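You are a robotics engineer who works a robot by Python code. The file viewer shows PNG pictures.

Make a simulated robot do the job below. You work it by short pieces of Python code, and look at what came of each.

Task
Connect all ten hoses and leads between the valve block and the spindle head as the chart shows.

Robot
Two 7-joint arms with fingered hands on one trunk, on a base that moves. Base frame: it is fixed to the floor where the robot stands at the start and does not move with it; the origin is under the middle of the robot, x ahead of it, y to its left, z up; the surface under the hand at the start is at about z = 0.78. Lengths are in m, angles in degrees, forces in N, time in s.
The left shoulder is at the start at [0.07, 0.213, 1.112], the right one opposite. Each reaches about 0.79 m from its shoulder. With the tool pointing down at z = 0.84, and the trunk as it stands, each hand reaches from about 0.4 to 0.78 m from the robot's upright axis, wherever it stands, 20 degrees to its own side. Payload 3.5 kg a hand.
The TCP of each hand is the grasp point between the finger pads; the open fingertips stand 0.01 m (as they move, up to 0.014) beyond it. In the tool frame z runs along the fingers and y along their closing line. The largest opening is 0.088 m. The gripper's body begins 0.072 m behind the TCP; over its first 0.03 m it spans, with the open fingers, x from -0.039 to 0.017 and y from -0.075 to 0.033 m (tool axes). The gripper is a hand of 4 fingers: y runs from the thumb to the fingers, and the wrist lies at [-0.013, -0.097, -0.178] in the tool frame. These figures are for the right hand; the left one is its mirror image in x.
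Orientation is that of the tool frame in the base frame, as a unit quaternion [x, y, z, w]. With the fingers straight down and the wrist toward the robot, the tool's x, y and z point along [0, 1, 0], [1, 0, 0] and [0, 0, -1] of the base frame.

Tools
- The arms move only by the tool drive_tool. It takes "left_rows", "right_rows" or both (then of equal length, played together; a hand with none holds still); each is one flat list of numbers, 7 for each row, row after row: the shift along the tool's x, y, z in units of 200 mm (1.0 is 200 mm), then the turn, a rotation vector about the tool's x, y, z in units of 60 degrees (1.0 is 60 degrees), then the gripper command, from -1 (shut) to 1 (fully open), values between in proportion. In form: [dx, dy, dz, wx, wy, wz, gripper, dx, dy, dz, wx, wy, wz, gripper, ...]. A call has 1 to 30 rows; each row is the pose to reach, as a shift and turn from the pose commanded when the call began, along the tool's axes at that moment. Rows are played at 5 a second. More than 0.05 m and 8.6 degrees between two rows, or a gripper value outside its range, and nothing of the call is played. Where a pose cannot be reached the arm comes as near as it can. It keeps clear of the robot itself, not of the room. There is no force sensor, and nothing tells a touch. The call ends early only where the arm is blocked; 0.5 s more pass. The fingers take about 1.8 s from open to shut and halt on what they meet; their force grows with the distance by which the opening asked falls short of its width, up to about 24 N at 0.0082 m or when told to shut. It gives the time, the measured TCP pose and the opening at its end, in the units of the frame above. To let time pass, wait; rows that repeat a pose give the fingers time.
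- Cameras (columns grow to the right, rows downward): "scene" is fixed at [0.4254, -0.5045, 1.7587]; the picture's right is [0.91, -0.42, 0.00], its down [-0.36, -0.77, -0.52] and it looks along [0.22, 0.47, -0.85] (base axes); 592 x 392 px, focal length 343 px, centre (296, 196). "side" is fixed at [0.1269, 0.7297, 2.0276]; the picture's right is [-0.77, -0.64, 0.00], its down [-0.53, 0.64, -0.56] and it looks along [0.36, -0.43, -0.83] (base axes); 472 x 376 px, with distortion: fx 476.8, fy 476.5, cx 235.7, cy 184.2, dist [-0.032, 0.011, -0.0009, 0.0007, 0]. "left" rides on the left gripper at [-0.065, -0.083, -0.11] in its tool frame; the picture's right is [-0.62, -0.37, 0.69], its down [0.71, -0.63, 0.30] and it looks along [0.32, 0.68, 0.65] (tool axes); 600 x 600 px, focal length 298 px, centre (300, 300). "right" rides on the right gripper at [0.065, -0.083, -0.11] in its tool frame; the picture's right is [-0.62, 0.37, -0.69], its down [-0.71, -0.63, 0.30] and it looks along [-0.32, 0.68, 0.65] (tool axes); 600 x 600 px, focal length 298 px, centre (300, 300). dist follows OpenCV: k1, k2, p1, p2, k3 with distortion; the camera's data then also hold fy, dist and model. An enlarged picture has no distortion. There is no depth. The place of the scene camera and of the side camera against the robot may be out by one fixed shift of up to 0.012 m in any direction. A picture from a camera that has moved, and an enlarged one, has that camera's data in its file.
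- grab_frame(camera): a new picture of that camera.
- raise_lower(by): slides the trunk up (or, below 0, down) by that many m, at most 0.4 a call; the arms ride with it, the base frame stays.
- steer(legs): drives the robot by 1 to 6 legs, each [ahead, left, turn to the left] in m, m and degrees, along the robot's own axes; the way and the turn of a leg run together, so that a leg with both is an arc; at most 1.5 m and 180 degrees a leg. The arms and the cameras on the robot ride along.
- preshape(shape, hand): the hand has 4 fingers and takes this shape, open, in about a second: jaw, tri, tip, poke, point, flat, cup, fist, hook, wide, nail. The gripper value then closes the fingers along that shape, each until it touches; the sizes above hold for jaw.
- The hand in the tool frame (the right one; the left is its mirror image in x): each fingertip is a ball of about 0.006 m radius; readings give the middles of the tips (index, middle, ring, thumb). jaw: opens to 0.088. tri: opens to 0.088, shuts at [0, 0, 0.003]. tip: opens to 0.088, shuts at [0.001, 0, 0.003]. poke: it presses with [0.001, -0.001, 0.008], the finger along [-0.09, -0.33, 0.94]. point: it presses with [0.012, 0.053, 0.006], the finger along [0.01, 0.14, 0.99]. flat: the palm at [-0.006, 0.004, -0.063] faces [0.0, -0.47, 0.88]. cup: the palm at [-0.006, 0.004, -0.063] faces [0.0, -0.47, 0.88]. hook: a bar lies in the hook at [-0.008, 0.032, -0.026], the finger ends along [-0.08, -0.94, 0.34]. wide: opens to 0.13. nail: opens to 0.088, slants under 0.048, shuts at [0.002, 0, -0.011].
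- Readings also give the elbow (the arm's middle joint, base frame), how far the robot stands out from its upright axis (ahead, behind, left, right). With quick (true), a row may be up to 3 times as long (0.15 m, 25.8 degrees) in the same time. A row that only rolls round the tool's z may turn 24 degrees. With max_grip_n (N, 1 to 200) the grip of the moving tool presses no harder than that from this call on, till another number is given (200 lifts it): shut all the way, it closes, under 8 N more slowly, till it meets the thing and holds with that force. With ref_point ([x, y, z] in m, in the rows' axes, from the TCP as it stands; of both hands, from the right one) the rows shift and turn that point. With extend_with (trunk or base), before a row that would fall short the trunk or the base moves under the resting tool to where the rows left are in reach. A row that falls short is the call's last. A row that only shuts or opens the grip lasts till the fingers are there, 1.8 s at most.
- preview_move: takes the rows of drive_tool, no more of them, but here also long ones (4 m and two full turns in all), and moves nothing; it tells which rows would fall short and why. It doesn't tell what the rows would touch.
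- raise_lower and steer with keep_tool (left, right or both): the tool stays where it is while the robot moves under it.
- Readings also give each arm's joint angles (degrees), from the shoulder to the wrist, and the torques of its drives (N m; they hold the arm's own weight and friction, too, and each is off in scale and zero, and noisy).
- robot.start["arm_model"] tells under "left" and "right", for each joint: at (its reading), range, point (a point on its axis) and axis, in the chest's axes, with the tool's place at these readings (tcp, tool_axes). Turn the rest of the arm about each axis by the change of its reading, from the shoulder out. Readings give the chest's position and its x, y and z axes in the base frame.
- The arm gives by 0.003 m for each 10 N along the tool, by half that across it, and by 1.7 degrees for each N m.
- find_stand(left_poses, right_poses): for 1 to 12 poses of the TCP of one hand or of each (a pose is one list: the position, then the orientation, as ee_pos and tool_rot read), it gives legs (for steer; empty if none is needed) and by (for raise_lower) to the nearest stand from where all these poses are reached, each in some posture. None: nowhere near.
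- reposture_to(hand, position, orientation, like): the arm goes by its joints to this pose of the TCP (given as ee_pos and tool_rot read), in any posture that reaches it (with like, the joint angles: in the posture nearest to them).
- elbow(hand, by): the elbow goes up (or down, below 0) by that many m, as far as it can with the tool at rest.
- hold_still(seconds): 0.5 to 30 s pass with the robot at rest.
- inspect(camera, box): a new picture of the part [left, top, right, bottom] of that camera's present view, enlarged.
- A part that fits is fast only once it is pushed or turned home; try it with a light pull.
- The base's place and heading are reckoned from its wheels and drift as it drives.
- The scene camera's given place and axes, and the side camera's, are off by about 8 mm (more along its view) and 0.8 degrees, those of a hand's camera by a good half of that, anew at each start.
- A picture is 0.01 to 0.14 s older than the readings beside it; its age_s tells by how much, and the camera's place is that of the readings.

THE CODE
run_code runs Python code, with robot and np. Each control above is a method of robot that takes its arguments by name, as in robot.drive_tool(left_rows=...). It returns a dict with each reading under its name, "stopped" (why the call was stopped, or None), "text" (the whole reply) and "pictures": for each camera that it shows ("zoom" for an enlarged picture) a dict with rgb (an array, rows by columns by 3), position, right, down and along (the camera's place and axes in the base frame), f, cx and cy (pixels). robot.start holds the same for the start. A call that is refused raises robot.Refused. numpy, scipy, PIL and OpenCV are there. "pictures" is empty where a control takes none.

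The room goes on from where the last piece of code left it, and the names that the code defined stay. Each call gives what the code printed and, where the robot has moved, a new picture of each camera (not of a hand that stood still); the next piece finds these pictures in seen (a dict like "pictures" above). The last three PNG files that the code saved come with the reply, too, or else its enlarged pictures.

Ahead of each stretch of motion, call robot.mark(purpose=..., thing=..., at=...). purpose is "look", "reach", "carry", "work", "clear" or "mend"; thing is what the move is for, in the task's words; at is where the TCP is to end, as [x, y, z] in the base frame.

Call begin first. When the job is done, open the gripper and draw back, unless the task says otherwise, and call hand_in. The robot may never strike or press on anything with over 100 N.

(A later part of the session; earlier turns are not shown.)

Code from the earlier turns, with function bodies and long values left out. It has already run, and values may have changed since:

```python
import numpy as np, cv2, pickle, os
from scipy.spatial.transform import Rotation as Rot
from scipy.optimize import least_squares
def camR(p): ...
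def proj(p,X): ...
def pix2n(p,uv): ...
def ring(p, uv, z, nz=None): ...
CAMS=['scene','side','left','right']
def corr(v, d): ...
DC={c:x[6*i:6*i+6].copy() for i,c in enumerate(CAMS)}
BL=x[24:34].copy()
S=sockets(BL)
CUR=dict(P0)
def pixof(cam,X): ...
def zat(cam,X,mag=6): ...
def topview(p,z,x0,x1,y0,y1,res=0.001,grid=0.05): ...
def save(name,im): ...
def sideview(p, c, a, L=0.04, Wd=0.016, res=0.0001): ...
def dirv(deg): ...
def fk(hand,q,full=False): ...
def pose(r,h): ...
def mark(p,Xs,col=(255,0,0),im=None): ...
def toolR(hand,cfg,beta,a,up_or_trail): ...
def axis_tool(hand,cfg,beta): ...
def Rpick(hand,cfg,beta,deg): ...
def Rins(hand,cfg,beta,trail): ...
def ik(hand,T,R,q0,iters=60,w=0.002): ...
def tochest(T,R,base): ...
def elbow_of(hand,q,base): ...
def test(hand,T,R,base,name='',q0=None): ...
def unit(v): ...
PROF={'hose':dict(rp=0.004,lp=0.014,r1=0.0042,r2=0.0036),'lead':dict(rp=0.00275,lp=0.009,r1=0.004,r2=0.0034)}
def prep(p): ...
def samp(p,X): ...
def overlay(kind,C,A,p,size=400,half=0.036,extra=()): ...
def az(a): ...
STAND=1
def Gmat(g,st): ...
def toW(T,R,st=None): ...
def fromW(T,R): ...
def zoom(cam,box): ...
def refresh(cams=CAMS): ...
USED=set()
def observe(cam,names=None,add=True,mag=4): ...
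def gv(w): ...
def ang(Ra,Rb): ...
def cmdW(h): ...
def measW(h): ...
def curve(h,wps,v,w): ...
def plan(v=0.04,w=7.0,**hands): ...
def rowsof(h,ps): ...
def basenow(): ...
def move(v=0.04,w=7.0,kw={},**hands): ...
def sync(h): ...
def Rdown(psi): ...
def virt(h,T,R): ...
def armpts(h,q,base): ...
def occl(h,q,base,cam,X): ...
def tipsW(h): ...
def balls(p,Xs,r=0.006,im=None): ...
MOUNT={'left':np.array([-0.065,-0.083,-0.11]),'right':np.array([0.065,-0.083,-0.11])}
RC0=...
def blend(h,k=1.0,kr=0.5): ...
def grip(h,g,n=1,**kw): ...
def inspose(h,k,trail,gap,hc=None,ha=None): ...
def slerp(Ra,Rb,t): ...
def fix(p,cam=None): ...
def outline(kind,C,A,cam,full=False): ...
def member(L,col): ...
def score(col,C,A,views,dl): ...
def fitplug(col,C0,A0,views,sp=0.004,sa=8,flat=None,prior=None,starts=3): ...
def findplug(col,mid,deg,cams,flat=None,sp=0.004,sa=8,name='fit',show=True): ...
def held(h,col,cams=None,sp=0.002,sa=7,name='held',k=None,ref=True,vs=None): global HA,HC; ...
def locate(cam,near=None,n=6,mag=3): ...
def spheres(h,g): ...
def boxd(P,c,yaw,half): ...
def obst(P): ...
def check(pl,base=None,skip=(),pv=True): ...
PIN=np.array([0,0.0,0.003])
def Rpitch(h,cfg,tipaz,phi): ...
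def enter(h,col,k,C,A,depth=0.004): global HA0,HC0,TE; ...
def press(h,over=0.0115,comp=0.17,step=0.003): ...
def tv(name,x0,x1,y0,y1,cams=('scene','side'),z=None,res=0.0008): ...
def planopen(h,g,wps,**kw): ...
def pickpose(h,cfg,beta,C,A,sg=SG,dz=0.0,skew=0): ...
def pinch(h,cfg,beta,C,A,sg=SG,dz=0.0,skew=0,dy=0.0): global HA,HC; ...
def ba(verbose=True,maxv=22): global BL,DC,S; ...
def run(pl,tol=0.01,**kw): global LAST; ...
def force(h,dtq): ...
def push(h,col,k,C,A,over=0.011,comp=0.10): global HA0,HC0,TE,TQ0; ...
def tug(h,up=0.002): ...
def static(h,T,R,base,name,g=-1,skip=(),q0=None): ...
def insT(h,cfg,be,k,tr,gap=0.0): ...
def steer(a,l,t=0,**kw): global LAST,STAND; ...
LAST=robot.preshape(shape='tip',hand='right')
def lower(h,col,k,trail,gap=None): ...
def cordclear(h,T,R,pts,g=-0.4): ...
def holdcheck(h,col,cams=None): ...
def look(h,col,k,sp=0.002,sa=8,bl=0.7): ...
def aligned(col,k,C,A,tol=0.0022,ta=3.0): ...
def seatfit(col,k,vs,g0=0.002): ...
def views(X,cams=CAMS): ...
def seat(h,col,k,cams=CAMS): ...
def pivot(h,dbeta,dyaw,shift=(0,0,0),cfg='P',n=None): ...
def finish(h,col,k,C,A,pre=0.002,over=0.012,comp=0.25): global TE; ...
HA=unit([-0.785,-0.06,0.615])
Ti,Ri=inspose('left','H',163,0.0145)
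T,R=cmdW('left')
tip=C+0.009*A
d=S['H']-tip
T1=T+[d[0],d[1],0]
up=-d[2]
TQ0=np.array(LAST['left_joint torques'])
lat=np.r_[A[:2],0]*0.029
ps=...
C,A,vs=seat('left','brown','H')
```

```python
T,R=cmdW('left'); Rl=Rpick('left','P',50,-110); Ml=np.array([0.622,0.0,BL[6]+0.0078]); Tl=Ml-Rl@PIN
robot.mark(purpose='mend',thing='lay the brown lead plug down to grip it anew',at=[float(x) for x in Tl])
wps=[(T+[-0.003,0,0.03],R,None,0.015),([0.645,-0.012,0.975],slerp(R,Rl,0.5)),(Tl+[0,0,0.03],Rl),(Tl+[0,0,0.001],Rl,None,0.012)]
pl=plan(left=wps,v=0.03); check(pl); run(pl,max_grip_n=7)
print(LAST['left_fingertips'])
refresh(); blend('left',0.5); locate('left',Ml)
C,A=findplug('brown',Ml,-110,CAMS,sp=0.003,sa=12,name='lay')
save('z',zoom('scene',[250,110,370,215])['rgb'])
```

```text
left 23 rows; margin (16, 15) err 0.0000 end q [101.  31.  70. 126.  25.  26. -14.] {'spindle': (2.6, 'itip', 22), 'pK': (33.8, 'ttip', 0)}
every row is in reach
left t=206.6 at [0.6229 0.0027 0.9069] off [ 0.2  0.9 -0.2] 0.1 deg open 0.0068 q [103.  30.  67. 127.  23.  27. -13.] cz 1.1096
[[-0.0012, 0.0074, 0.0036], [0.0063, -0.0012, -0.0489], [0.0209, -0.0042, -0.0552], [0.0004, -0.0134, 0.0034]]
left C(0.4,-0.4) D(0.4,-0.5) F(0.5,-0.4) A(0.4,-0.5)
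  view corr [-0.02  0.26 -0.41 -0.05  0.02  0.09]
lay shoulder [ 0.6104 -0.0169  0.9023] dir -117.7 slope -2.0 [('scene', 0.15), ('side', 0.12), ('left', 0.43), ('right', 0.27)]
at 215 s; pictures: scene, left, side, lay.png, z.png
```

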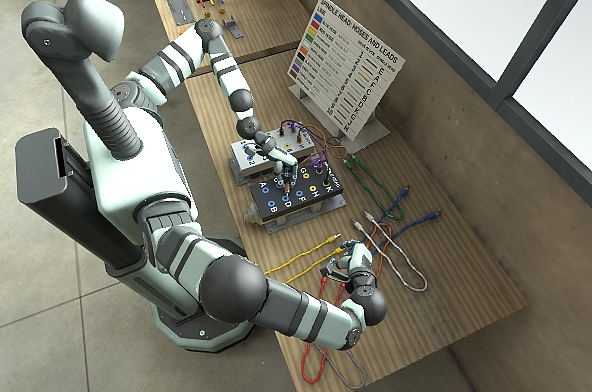

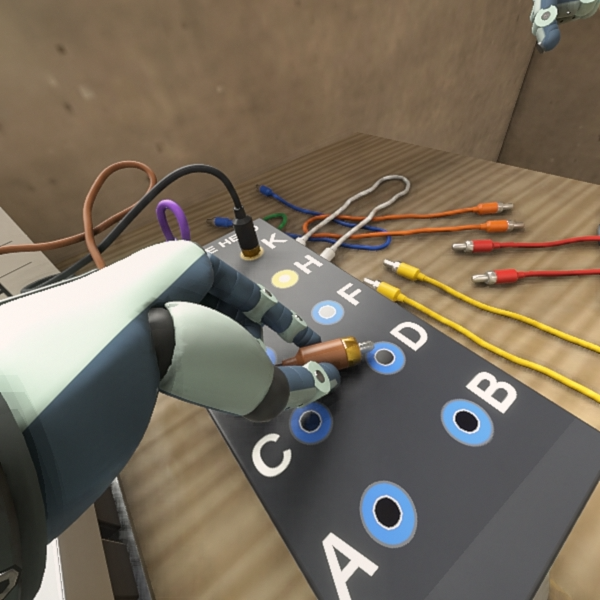

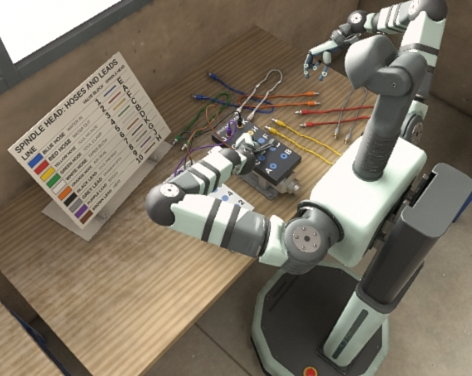

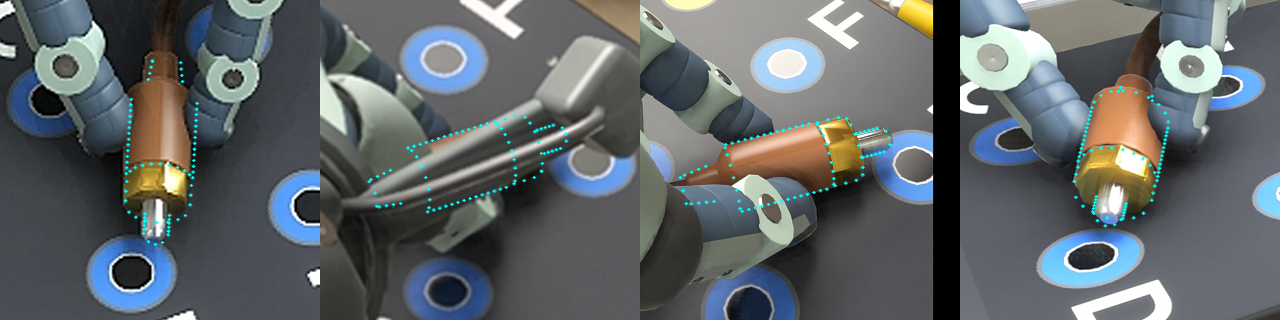

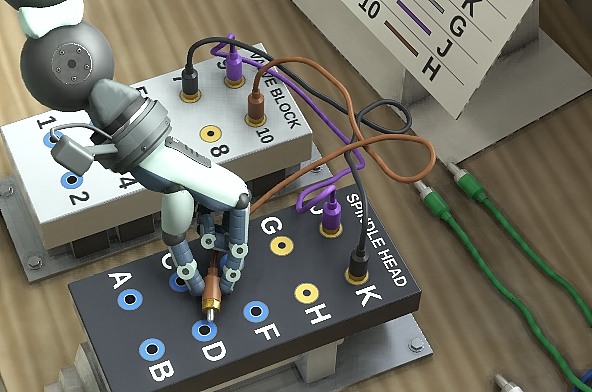

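```python
T,R=cmdW('left'); A1=unit(A*[1,1,0]); C1=C.copy(); C1[2]=BL[6]+0.0072
Tp,Rp=pickpose('left','P',50,C1,A1,sg=0.0185,dz=-0.0005,skew=2); print(Tp-T)
run({'left':[(T,R,gv(0.021))]}); run({'left':[((T+Tp)/2,slerp(R,Rp,0.5),gv(0.021)),(Tp,Rp,gv(0.021))]})
run({'left':[(Tp,Rp,-1)]*3},max_grip_n=15)
print(LAST['left_fingertips'])
HA=axis_tool('left','P',50); HC=PIN+[0,-0.0015,0]+0.0185*HA
C,A,vs=holdcheck('left','brown',['left','right','scene'])
```

```text
[-0.0029 -0.0009 -0.0021]
left t=215.9 at [0.6228 0.0027 0.9071] off [ 0.1  0.5 -0. ] 0.0 deg open 0.0223 q [103.  30.  67. 127.  23.  27. -13.] cz 1.1096
left t=216.8 at [0.6204 0.0023 0.9049] off [ 0.5  1.1 -0.1] 0.2 deg open 0.0227 q [103.  31.  67. 125.  21.  20. -20.] cz 1.1097
left t=218.4 at [0.62   0.002  0.9049] off [ 0.1  0.8 -0.1] 0.2 deg open 0.0082 q [103.  31.  67. 125.  21.  20. -20.] cz 1.1096
[[-0.0016, 0.0088, 0.0037], [0.0069, -0.0031, -0.044], [0.021, -0.0059, -0.0506], [-0.0017, -0.0111, 0.0028]]
held [-0.013  -0.0036  0.0147] [-0.7507 -0.192   0.6322] beta 49.9 pinch at s=-16.2 off [-0.8 -0.7 -1.2] [('left', 0.39), ('right', 0.33), ('scene', 0.18)]
  fingertips beyond the axis by -1.5 mm
at 219 s; pictures: scene, left, side, held.png
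```

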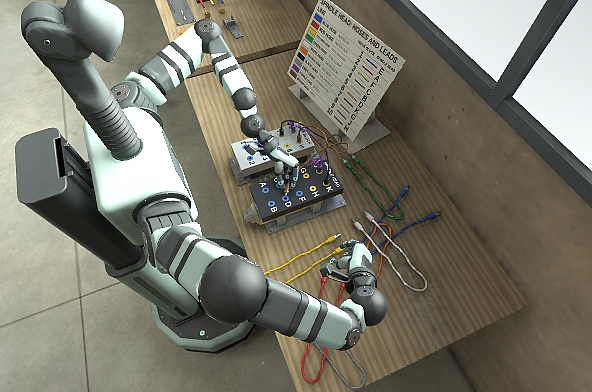

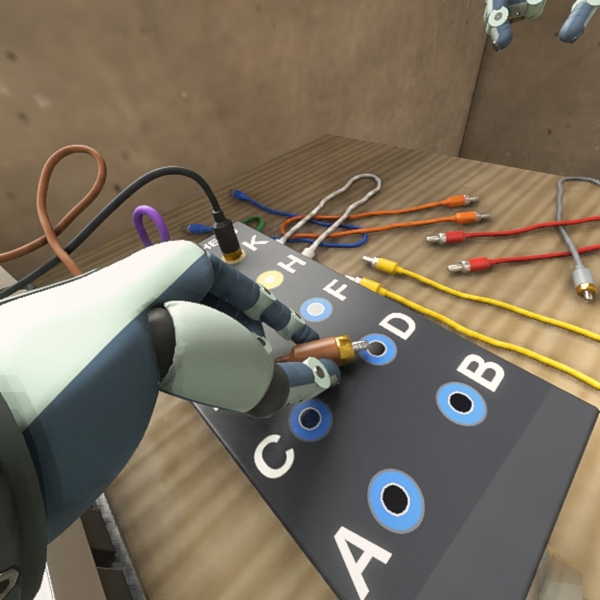

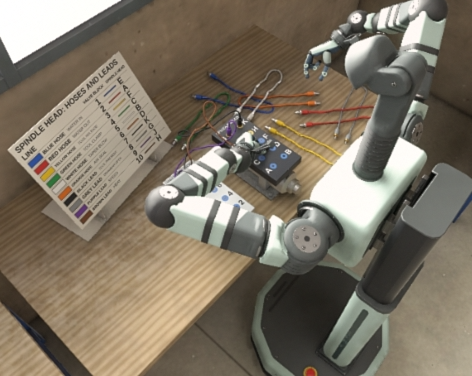

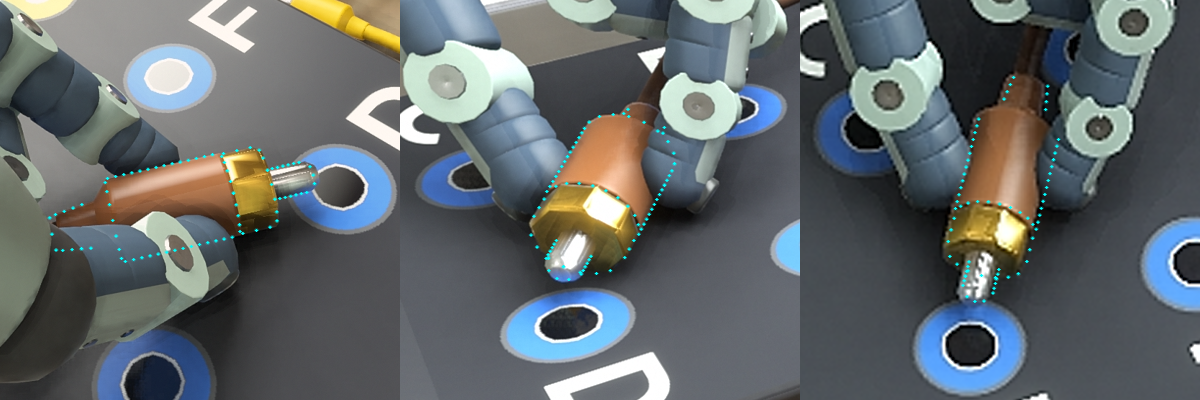

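```python
print(C,A,C-0.018*A,BL[6],cmdW('left')[0],measW('left')[0],tipsW('left'))
refresh(); locate('right',S['D']); locate('left',S['D'])
C,A=findplug('brown',C-0.016*A,A,['left','right','scene'],sp=0.0015,sa=4,name='lay'); print(C-0.018*A)
tw=tipsW('left')
save('big',np.hstack([balls(fix(zat('right',C-0.015*A,6)),tw),balls(fix(zat('left',C-0.015*A,4)),tw)]))
```

```text
[ 0.6084 -0.0142  0.9024] [-0.5984 -0.8012 -0.0028] [0.6192 0.0002 0.9024] 0.8960178831203955 [0.62   0.0017 0.9053] [0.62   0.002  0.9049] [[ 0.6264 -0.005   0.9031]
 [ 0.6086  0.004   0.9039]]
right D(1.2,-0.4) B(1.2,-0.4) F(1.1,-0.3) A(1.2,-0.4)
  view corr [-0.37  0.05 -0.22 -0.05 -0.11 -0.  ]
left D(0.6,0.5) B(0.6,0.6) F(0.8,0.6) C(0.7,0.7) A(0.6,0.7)
  view corr [ 0.84 -0.08  0.22 -0.02  0.05  0.  ]
lay shoulder [ 0.6074 -0.0145  0.9031] dir -126.6 slope 0.3 [('left', 0.38), ('right', 0.32), ('scene', 0.2)]
[ 0.6181 -0.0001  0.903 ]
at 219 s; pictures: lay.png, big.png
```

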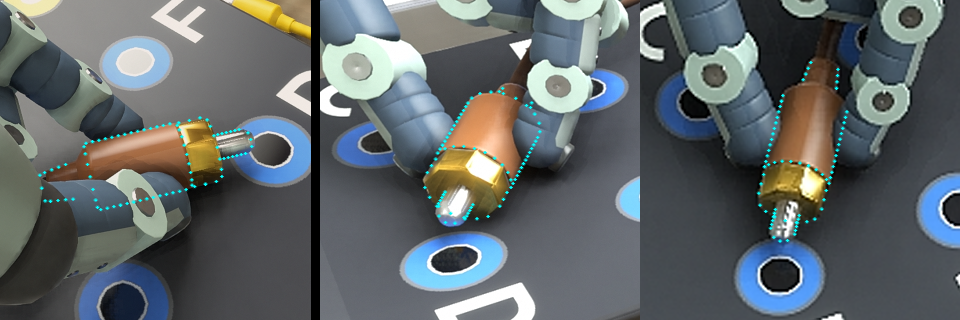

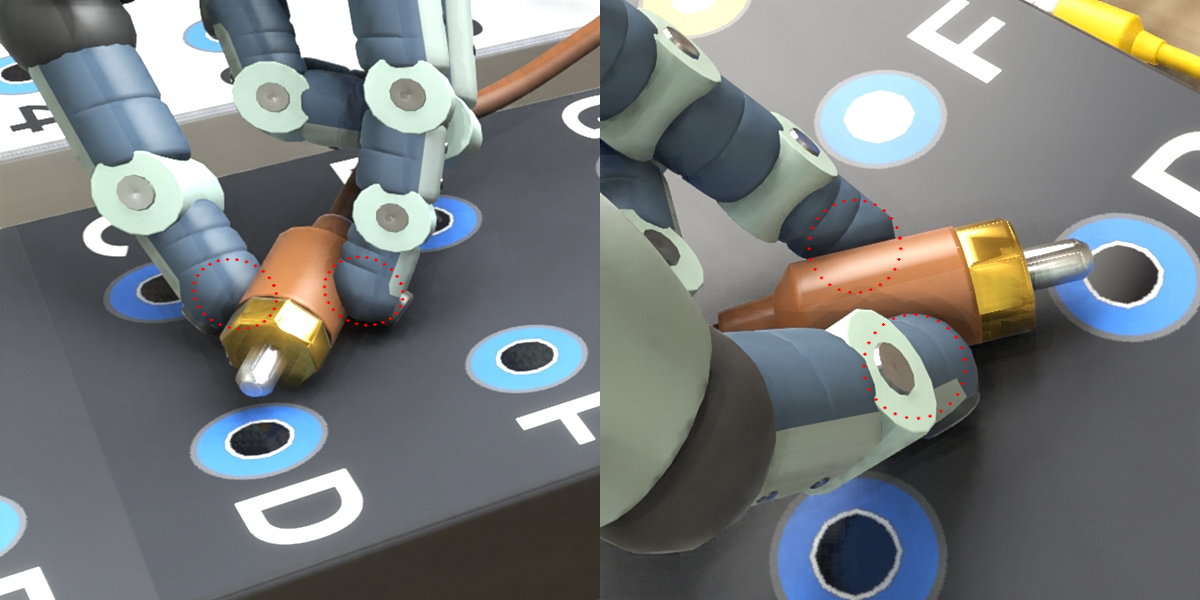

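```python
T,R=cmdW('left'); HC=(C-T)@R; HA=unit((A@R)*[1,0.6,1])
Ti,Ri=inspose('left','H',163,0.024)
robot.mark(purpose='carry',thing='second brown lead plug to spindle head H',at=[float(x) for x in inspose('left','H',163,0)[0]])
wps=[(T+[0,0,0.03],R,None,0.015),([0.66,-0.022,0.975],slerp(R,Ri,0.55)),(Ti+[0,-0.003,0.012],Ri),(Ti,Ri)]
pl=plan(left=wps,v=0.03,w=7.5); check(pl,pv=False); run(pl)
C,A,vs=look('left','brown','H',sa=10)
```

```text
left 18 rows; margin (18, 2) err 0.0000 end q [ 110.   18.   61.  120.    7.   32. -122.] {'spindle': (6.4, 'itip', 0), 'pK': (33.9, 'ttip', 17)}
left t=222.8 at [ 0.6851 -0.0322  0.9404] off [ 0.6  0.  -0.1] 0.3 deg open 0.0065 q [ 114.   16.   57.  121.    4.   33. -120.] cz 1.1091
left H(1.1,-0.6) F(0.6,-0.5) G(1.2,-0.1) E(0.6,-0.1)
  view corr [ 0.43 -0.09  0.35  0.12 -0.03 -0.09]
right H(1.2,-0.3) F(1.2,-0.4) G(1.2,-0.4) E(1.2,-0.4) D(1.3,-0.4) C(1.2,-0.5)
  view corr [-0.34  0.12 -0.32 -0.03 -0.12  0.01]
held [-0.0174 -0.0026  0.0087] [-0.9667 -0.1013  0.2351] beta 76.3 pinch at s=-16.8 off [-0.4  0.3 -1.4] [('scene', 0.08), ('side', 0.07), ('left', 0.22), ('right', 0.25)]
  tip - socket [-10.5   0.5  17.3] shoulder - socket [-6.6 -0.2 25.4] tilt [-24.5   4.8]
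  fingertips beyond the axis by -1.4 mm [-0.0012  0.01    0.004  -0.0017 -0.0111  0.0028]
at 230 s; pictures: scene, left, side, held.png
```

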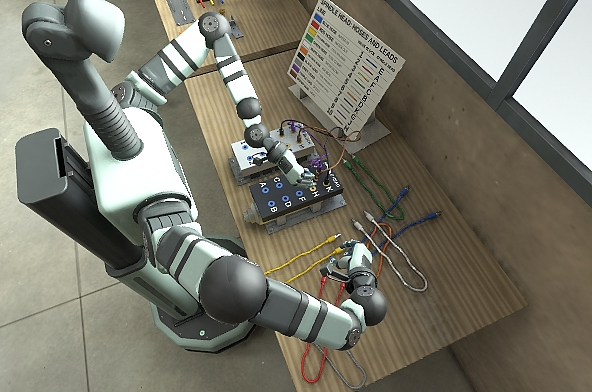

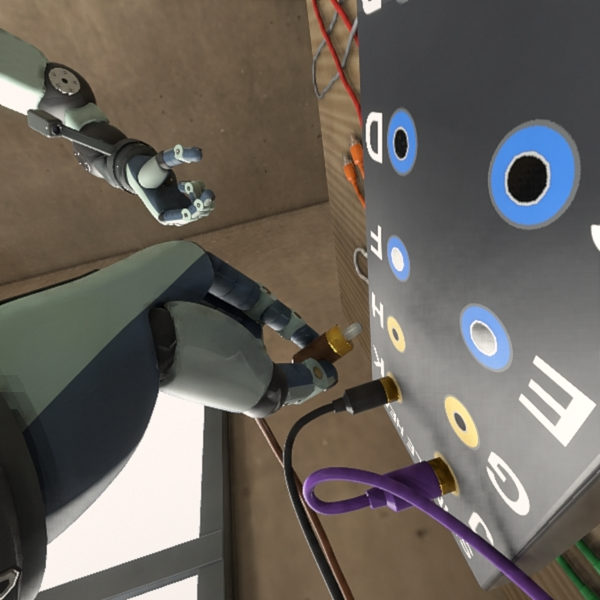

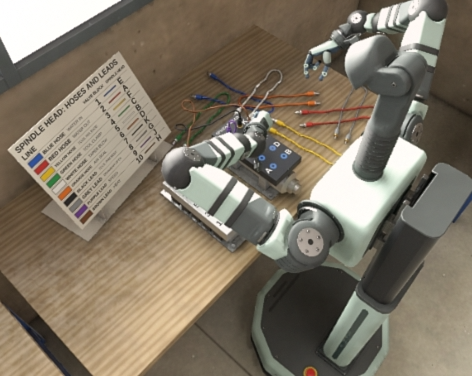

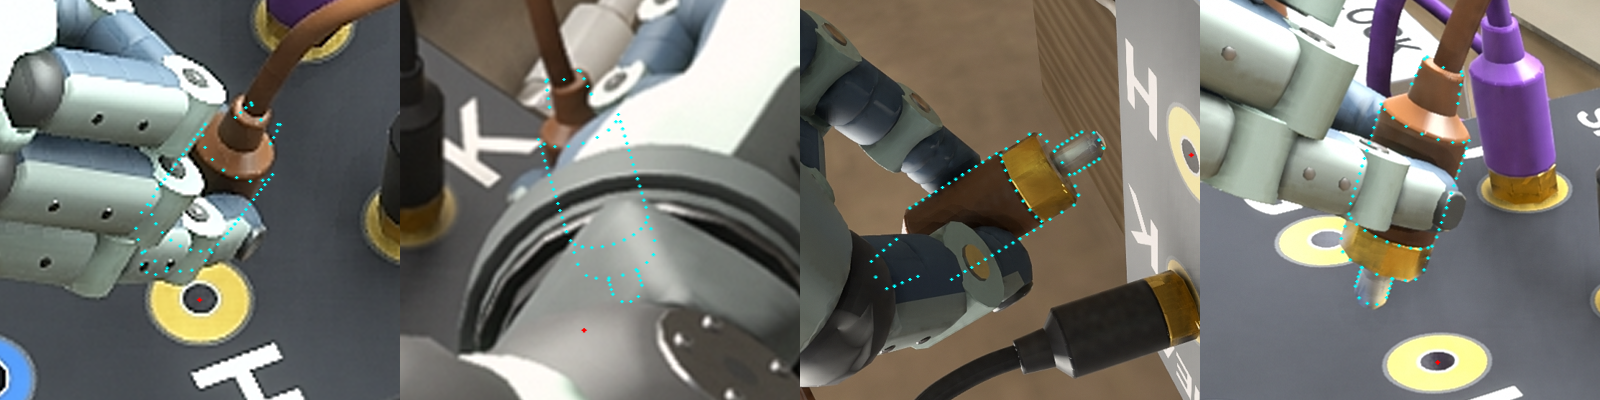

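```python
def setcur(h):
    T,R=pose(LAST,h); Rc=R@RC0[h]; p=dict(CUR[h]); p.update(position=T+R@MOUNT[h],right=Rc[:,0],down=Rc[:,1],along=Rc[:,2],stand=STAND); CUR[h]=p
def relocate(p,verbose=True):
    f=fix(p); H,W=p['rgb'].shape[:2]; out=[]
    if p['cam'] not in('left','right'): return f
    for k in S:
        if k in USED: continue
        d=(S[k]-f['position'])@f['along']; uv=proj(f,S[k])[0]; m=0.006*f['f']/max(d,.01)
        if d>0.03 and m<uv[0]<W-m and m<uv[1]<H-m:
            try: r=ring(f,uv,S[k][2])
            except Exception: r=None
            if r and r['n']>=42 and r['rms']<0.00012 and 0.0088<r['r']<0.0096 and np.linalg.norm(r['c']-S[k])<0.012: out.append((k,pix2n(f,r['uv']),max(0.4/f['f'],0.00006/d)))
    if verbose: print('  ',p['cam'],'rings',[o[0] for o in out],end='')
    if not out: print(); return f
    V=dict(pos=f['position'],R=camR(f)); X=np.array([S[o[0]] for o in out]); nn=np.array([o[1] for o in out]); sg=np.array([o[2] for o in out])
    def res(d):
        pos,R=corr(V,d); c=(X-pos)@R; return np.r_[((c[:,:2]/c[:,2:]-nn)/sg[:,None]).ravel(),d/([0.0008]*3+[0.003]*3)]
    d=least_squares(res,np.zeros(6),x_scale=1e-3,loss='soft_l1').x; pos,R=corr(V,d); f['position']=pos; f['right'],f['down'],f['along']=R.T
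    if verbose: print(np.round(d*([1000]*3+[57.3]*3),2))
    return f
def qviews(h,X,cams=None):
    raw=[]
    for c in cams or (h,'left' if h=='right' else 'right','scene'):
        if c in('left','right'): setcur(c)
        uv,d=pixof(c,X); H,W=CUR[c]['rgb'].shape[:2]
        if d>0.05 and 0<uv[0]<W and 0<uv[1]<H: raw.append(zat(c,X,min(6,d*14) if c in('left','right') else 6))
    return [(relocate(p),1 if p['cam']!='scene' else 0.7) for p in raw]
def qlook(h,col,k,sp=0.0015,sa=7,cams=None):
    T,R=cmdW(h); vs=qviews(h,(T+R@HC+S[k])/2,cams)
    C,A,vs=held(h,col,k=k,sp=sp,sa=sa,ref=False,vs=vs)
    ft=np.array(LAST[h+'_fingertips'])[[0,3]]; own=[p for p,w in vs if p['cam']==h][0]
    Rc=camR(own)@Rot.from_rotvec(-DC[h][3:]).as_matrix(); Tt=own['position']-Rc@DC[h][:3]-R@MOUNT[h]
    e=ft.mean(0)-(C-Tt)@R; e-=(e@HA)*HA; u=unit(np.array([0,0,1.])-HA[2]*HA)
    print('  beyond axis %.1f mm; tips'%(e@u*1000),ft.ravel(),'camera-borne TCP - cmd',np.round((Tt-T)*1000,1)); return C,A,vs
Ti,Ri=inspose('left','H',156,0.0125)
pl=plan(left=[(Ti,Ri)],v=0.012,w=7); check(pl,pv=False); check(plan(left=[(Ti,Ri),inspose('left','H',156,0.004)]),pv=False); run(pl,max_grip_n=200)
C,A,vs=qlook('left','brown','H',sa=10)
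```

```text
left 6 rows; margin (0, 5) err 0.0025 end q [ 107.    6.   29.  119.  -58.   37. -172.] {'valve': (26.9, 'cam', 5), 'spindle': (23.6, 'cam', 3), 'pK': (30.7, 'ttip', 5)}
left 6 rows; margin (0, 4) err 0.0049 end q [ 106.    4.   26.  118.  -61.   38. -172.] {'valve': (24.4, 'cam', 5), 'spindle': (15.4, 'ttip', 5), 'pK': (30.7, 'ttip', 4)}
left t=234.8 at [ 0.6815 -0.0287  0.9275] off [-1.4  0.9 -0.1] 0.2 deg open 0.0062 q [ 107.    7.   29.  120.  -58.   38. -173.] cz 1.1094
   left rings []
   right rings ['F', 'H'][-0.29  0.13 -0.34 -0.03 -0.13 -0.  ]
held [-0.0191  0.0002  0.0031] [-0.9955  0.0488 -0.0811] beta 94.7 pinch at s=-19.2 off [ 0.2  0.5 -1.9] [('left', 0.03), ('right', 0.31), ('scene', 0.13)]
  tip - socket [-9.6 -0.4  4. ] shoulder - socket [-6.5 -0.3 12.4] tilt [-19.8  -0.7]
  beyond axis -1.6 mm; tips [ 0.0005  0.0102  0.0043  0.     -0.0108  0.0012] camera-borne TCP - cmd [-0.6 -1.1 -1.1]
at 236 s; pictures: scene, left, side, held.png
```

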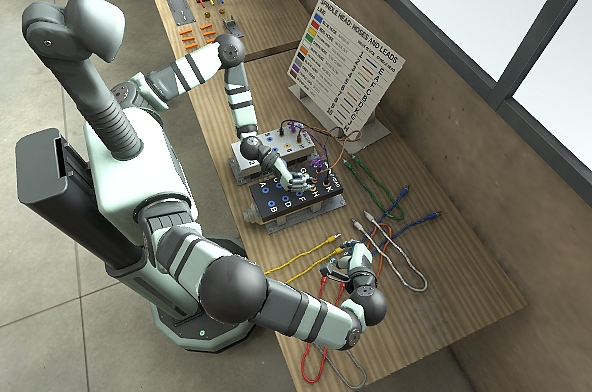

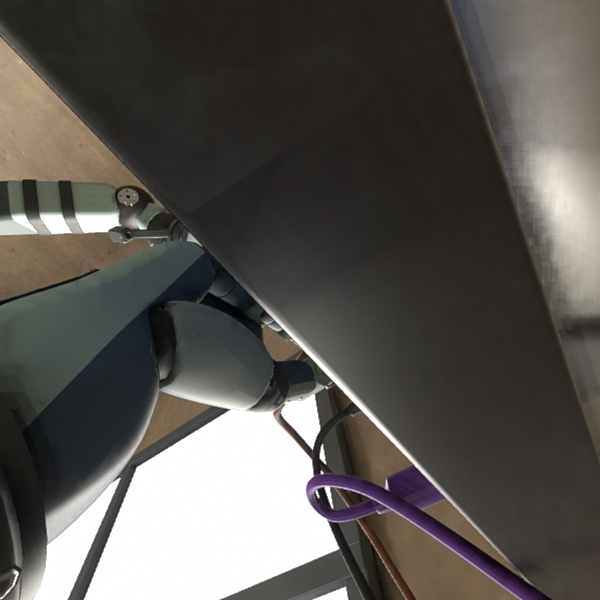

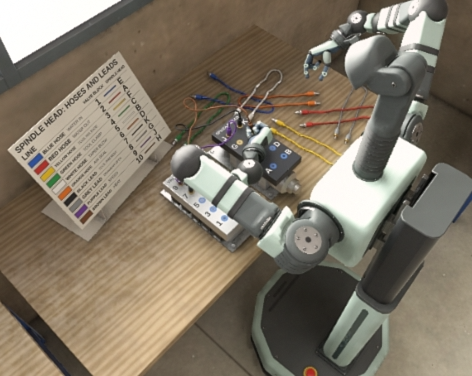

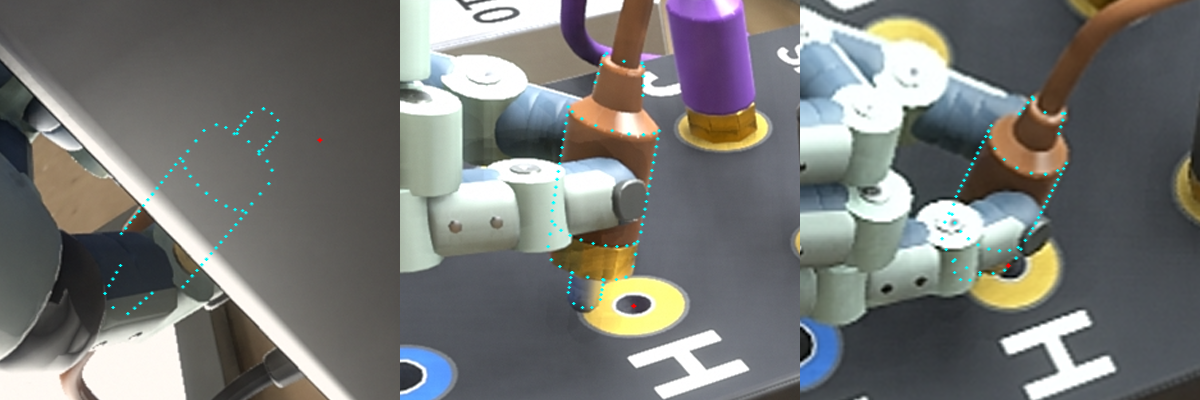

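```python
import inspect as _ins
refresh()
ims=[]
for c in CAMS:
    im=CUR[c]['rgb']; ims.append(cv2.resize(im,(int(im.shape[1]*600/im.shape[0]),600)))
save('all',np.vstack([np.hstack(ims[:2])[:,:1600] if np.hstack(ims[:2]).shape[1]>=1600 else np.pad(np.hstack(ims[:2]),((0,0),(0,1600-np.hstack(ims[:2]).shape[1]),(0,0))),np.pad(np.hstack(ims[2:]),((0,0),(0,400),(0,0)))]))
X=S['H']+[0,0,0.04]
z=[zat('right',X,3),zat('scene',X,6),zat('side',X,6)]
save('z',np.hstack([cv2.resize(p['rgb'],(int(p['rgb'].shape[1]*500/p['rgb'].shape[0]),500)) for p in z]))
```

```text
at 236 s; pictures: all.png, z.png
```

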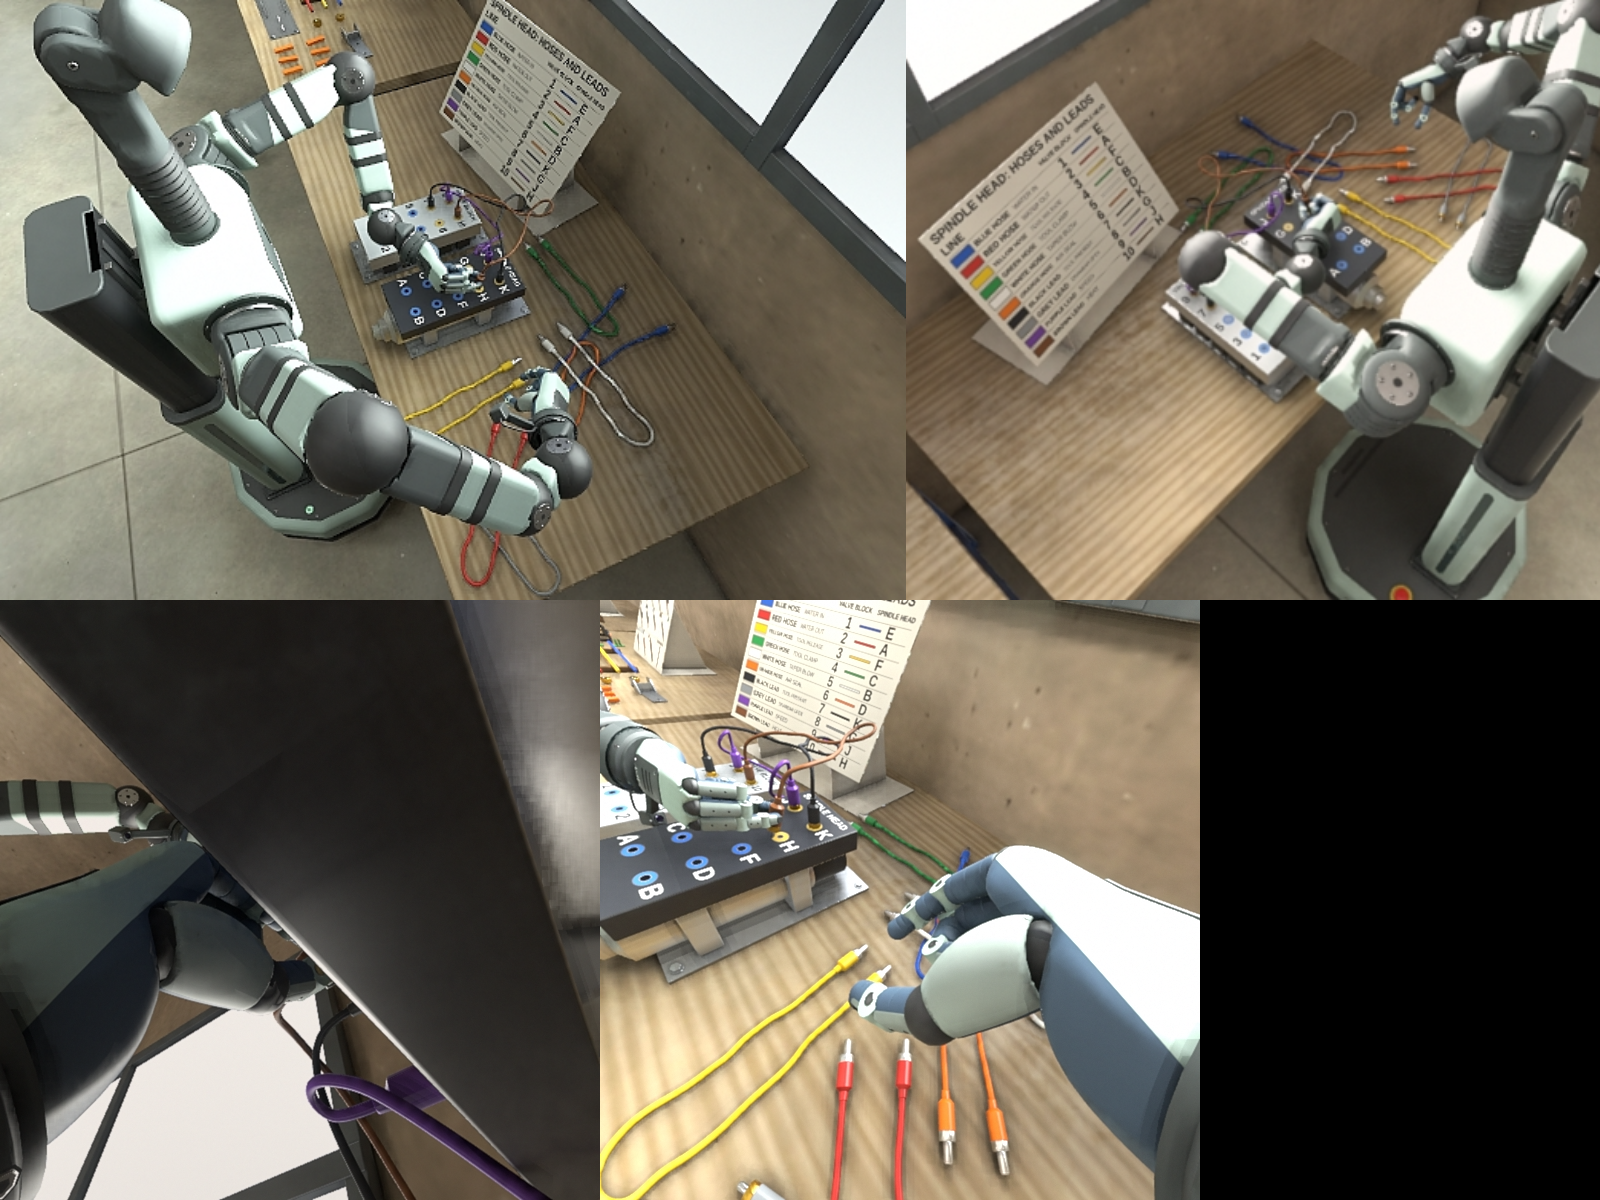

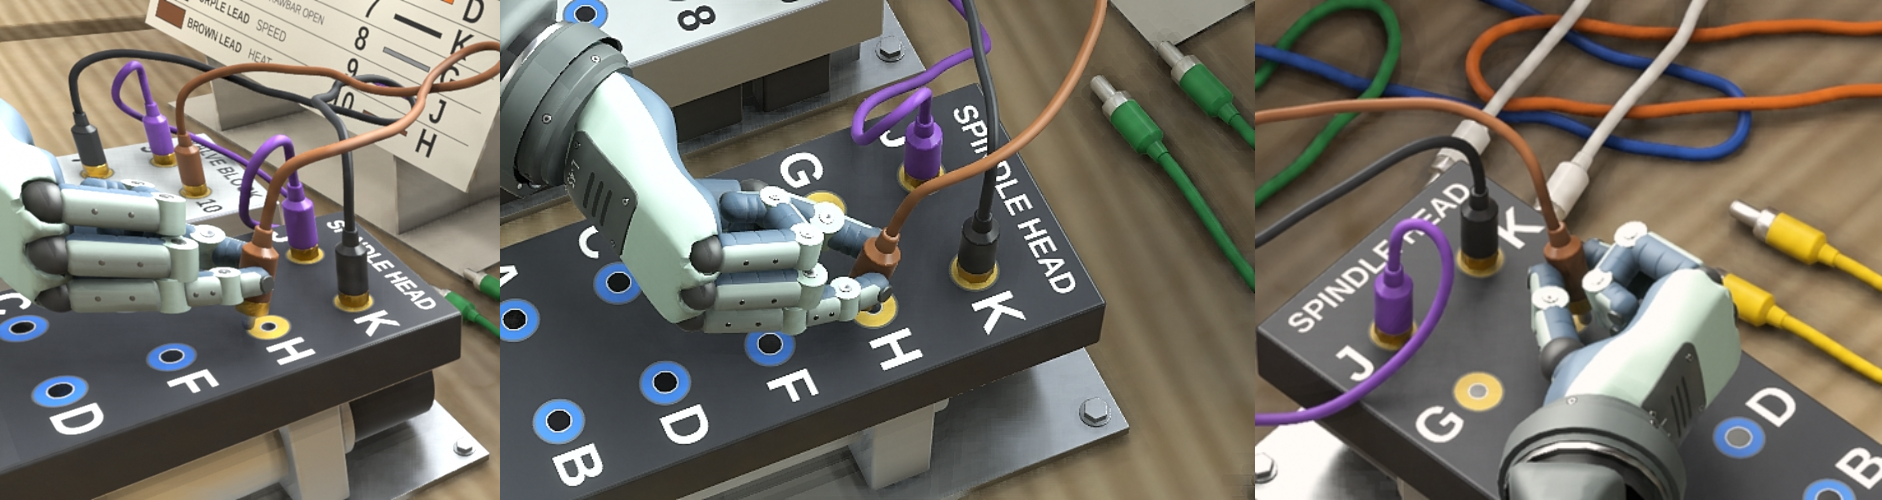

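```python
C,A,vs=qlook('left','brown','H')
print(LAST['left_fingertips'],LAST['left_opening'],LAST['left_joint angles'])
print([ (j['range']) for j in robot.start['arm_model']['left']['joints']] if 'joints' in robot.start['arm_model']['left'] else robot.start['arm_model']['left'])
T,R=cmdW('left'); print(T,R, CUR['left']['position'])
print(PROF)
for d in ([0.0096,0,0],[0.0096,0,-0.008],[0,0,-0.012],[0,0,-0.024]):
    pl={'left':[(T+d,R,-1)]}; check(pl)
```

```text
left rings []
   right rings ['F', 'H'][-0.27  0.14 -0.4  -0.04 -0.13  0.  ]
held [-0.0192 -0.0011  0.0032] [-0.9967  0.0063 -0.0808] beta 94.6 pinch at s=-19.4 off [ 0.2  0.9 -2. ] [('left', 0.03), ('right', 0.3), ('scene', 0.13)]
  tip - socket [-9.   1.   3.7] shoulder - socket [-6.   0.8 12.2] tilt [-18.9   1.5]
  beyond axis -1.7 mm; tips [ 0.0005  0.0102  0.0043  0.     -0.0108  0.0012] camera-borne TCP - cmd [-0.5 -0.9 -1. ]
[[0.0005, 0.0102, 0.0043], [0.0073, -0.0017, -0.0488], [0.021, -0.0043, -0.0555], [0.0, -0.0108, 0.0012]] 0.0062 [106.7, 6.7, 29.0, 119.5, -57.8, 37.6, -173.1]
{'at': [166.41, -0.26, -14.81, 118.66, -11.81, -11.4, -6.94], 'range': [[-66.0, 170.0], [-23.0, 147.0], [-147.0, 147.0], [2.0, 144.0], [-84.0, 84.0], [-115.0, 115.0], [-172.0, 172.0]], 'point': [[0.0671, 0.1455, 0.0003], [0.0671, 0.213, 0.0003], [0.0877, 0.2126, 0.0864], [0.1629, 0.219, 0.2808], [0.3401, 0.2726, 0.1556], [0.3943, 0.2744, 0.1077], [0.4276, 0.2744, 0.064]], 'axis': [[0.0, -1.0, 0.0001], [-0.9726, 0.0, 0.2325], [-0.2325, 0.0045, -0.9726], [-0.2475, 0.9668, 0.0637], [0.6551, 0.1186, 0.7462], [0.0963, -0.9927, 0.0733], [-0.6051, 0.0001, 0.7961]], 'slides': [False, False, False, False, False, False, False], 'tcp': [0.4919, 0.2617, -0.0697], 'tool_axes': [[0.0, 1.0, -0.0001], [1.0, 0.0, 0.0041], [0.0041, -0.0001, -1.0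]]}
[ 0.6829 -0.0296  0.9276] [[ 0.256  -0.3821  0.8879]
 [ 0.0001 -0.9185 -0.3953]
 [ 0.9667  0.1013 -0.2351]] [0.5997 0.0908 0.8823]
{'hose': {'rp': 0.004, 'lp': 0.014, 'r1': 0.0041, 'r2': 0.0035}, 'lead': {'rp': 0.00275, 'lp': 0.009, 'r1': 0.0039, 'r2': 0.0032}}
left 1 rows; margin (3, 0) err 0.0000 end q [ 108.    5.   27.  117.  -58.   37. -169.] {'valve': (26.5, 'cam', 0), 'spindle': (23.9, 'ttip', 0), 'pK': (21.3, 'ttip', 0)}
every row is in reach
left 1 rows; margin (2, 0) err 0.0000 end q [ 106.    5.   27.  116.  -59.   36. -170.] {'valve': (24.1, 'cam', 0), 'spindle': (15.9, 'ttip', 0), 'pK': (21.3, 'ttip', 0)}
every row is in reach
left 1 rows; margin (0, 0) err 0.0027 end q [ 106.    3.   25.  117.  -63.   38. -172.] {'valve': (23.8, 'cam', 0), 'spindle': (11.9, 'ttip', 0), 'pK': (30.7, 'ttip', 0)}
every row is in reach
left 1 rows; margin (0, 0) err 0.0048 end q [ 104.    1.   23.  115.  -66.   38. -172.] {'valve': (23.3, 'cam', 0), 'spindle': (-0.1, 'ttip', 0), 'pK': (30.7, 'ttip', 0)}
every row is in reach
at 236 s; pictures: scene, side, held.png
```

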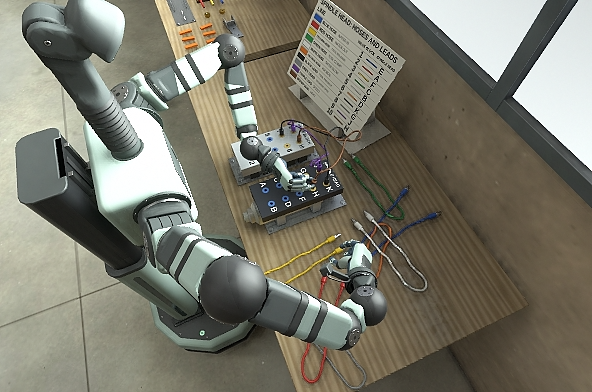

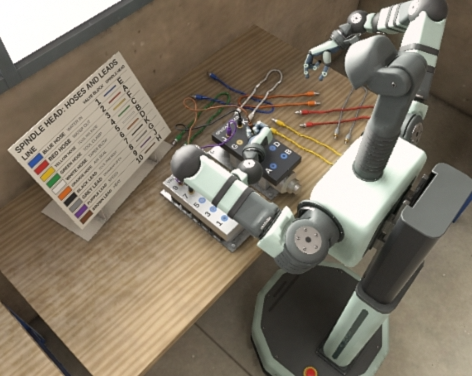

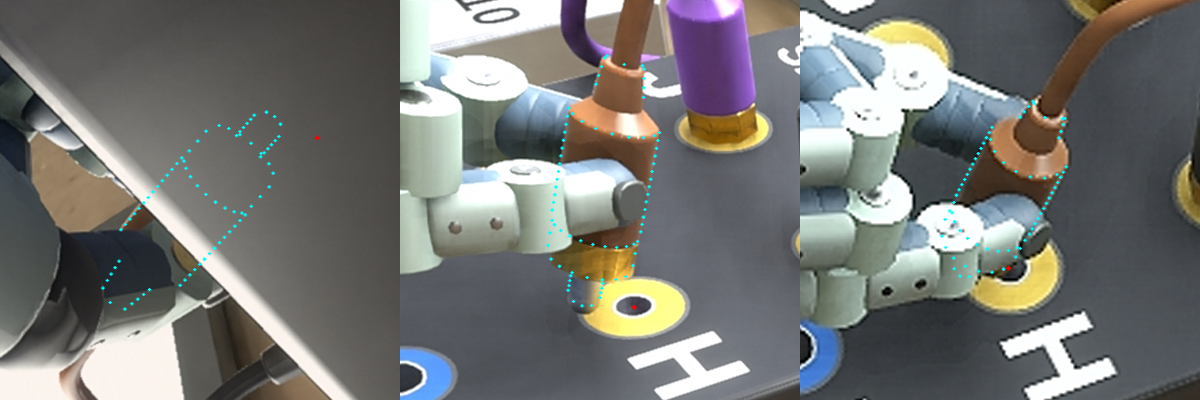

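```python
T,R=cmdW('left')
robot.mark(purpose='carry',thing='brown lead plug to socket H',at=[float(x) for x in T+[0.0093,-0.0005,-0.0015]])
ok=move(v=0.01,left=[(T+[0.0093,-0.0005,-0.0015],R)])
C,A,vs=qlook('left','brown','H',cams=('right','scene','side'))
```

```text
left t=236.3 at [ 0.6924 -0.0297  0.927 ] off [0.2 0.4 0.9] 0.2 deg open 0.0061 q [ 107.    7.   29.  118.  -57.   36. -171.] cz 1.1095
   right rings ['F', 'H'][ 0.01 -0.01  0.02  0.01  0.01 -0.01]
held [-0.0193 -0.0012  0.003 ] [-0.9967  0.0128 -0.08  ] beta 94.6 pinch at s=-18.6 off [ 0.1  0.5 -1.1] [('right', 0.27), ('scene', 0.15), ('side', 0.17)]
  tip - socket [0.2 0.6 2.2] shoulder - socket [ 3.2  0.4 10.6] tilt [-19.    1.1]
Traceback (most recent call last):
  File "code111", line 5, in <module>
    C,A,vs=qlook('left','brown','H',cams=('right','scene','side'))
           ~~~~~^^^^^^^^^^^^^^^^^^^^^^^^^^^^^^^^^^^^^^^^^^^^^^^^^^
  File "code105", line 31, in qlook
    ft=np.array(LAST[h+'_fingertips'])[[0,3]]; own=[p for p,w in vs if p['cam']==h][0]
                                                   ~~~~~~~~~~~~~~~~~~~~~~~~~~~~~~~~^^^
IndexError: list index out of range
at 236 s; pictures: scene, left, side, held.png
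```

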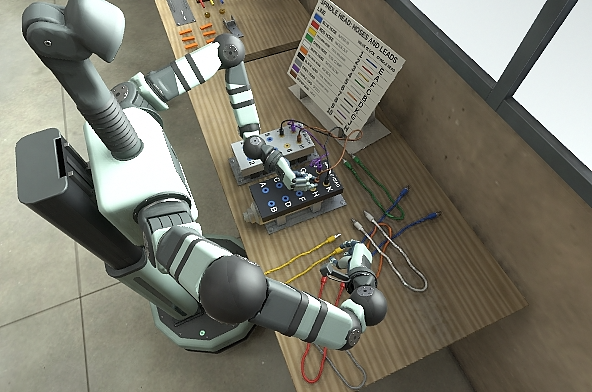

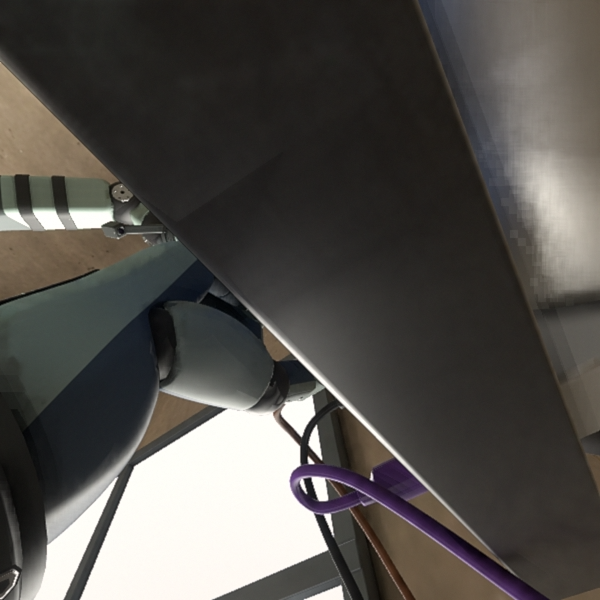

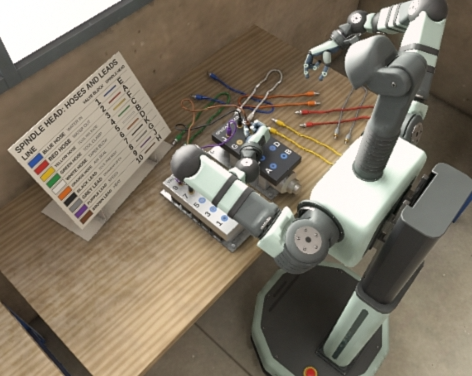

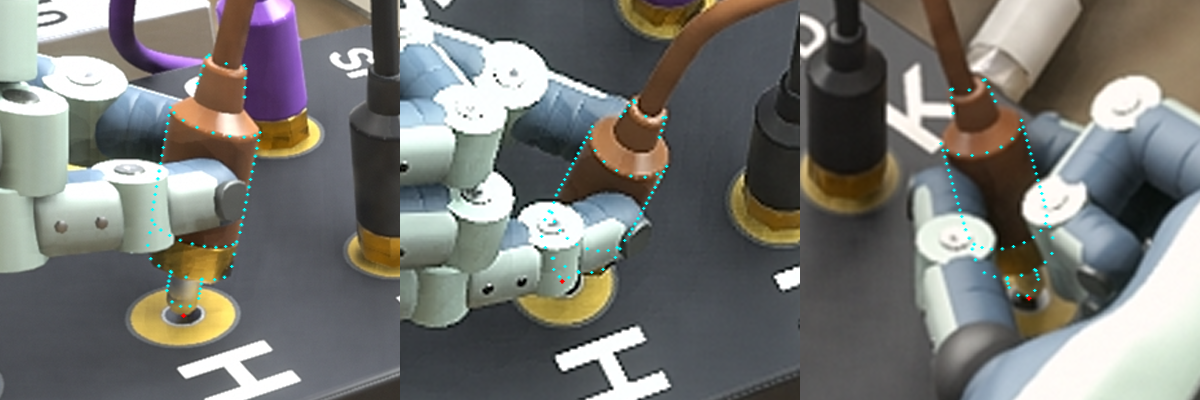

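```python
src=_ins.getsource(qlook).replace("own=[p for p,w in vs if p['cam']==h][0]","own=([p for p,w in vs if p['cam']==h]+[None])[0]\n    if own is None: print('  tips',ft.ravel()); return C,A,vs")
exec(src)
T,R=cmdW('left'); TQ0=np.array(LAST['left_joint torques'])
robot.mark(purpose='work',thing='push brown lead plug into H',at=[float(x) for x in T+[-0.0095,-0.0004,-0.012]])
ok=run({'left':[(T+[0,-0.0004,-0.0015],R,-1),(T+[-0.0004,-0.0004,-0.0035],R,-1),(T+[-0.0011,-0.0004,-0.0055],R,-1)]})
print('force',force('left',np.array(LAST['left_joint torques'])-TQ0))
C,A,vs=qlook('left','brown','H',cams=('right','scene','side'))
```

```text
left t=237.4 at [ 0.69   -0.0314  0.9221] off [-1.1 -0.9  1.5] 0.1 deg open 0.0061 q [ 106.    6.   29.  117.  -57.   36. -172.] cz 1.1096
force [ 0.2836 -0.2505  3.2009]
   right rings ['F', 'H'][-0.34  0.07 -0.12 -0.02 -0.13 -0.01]
held [-0.0167 -0.0012  0.0032] [-0.9988 -0.0268 -0.0417] beta 92.4 pinch at s=-16.6 off [ 0.   0.6 -1.3] [('right', 0.29), ('scene', 0.16), ('side', 0.15)]
  tip - socket [ 0.4  0.3 -1. ] shoulder - socket [ 2.9 -0.   7.6] tilt [-16.2   2.3]
  tips [-0.0005  0.0083  0.0031  0.0004 -0.0085  0.0021]
at 238 s; pictures: scene, left, side, held.png
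```

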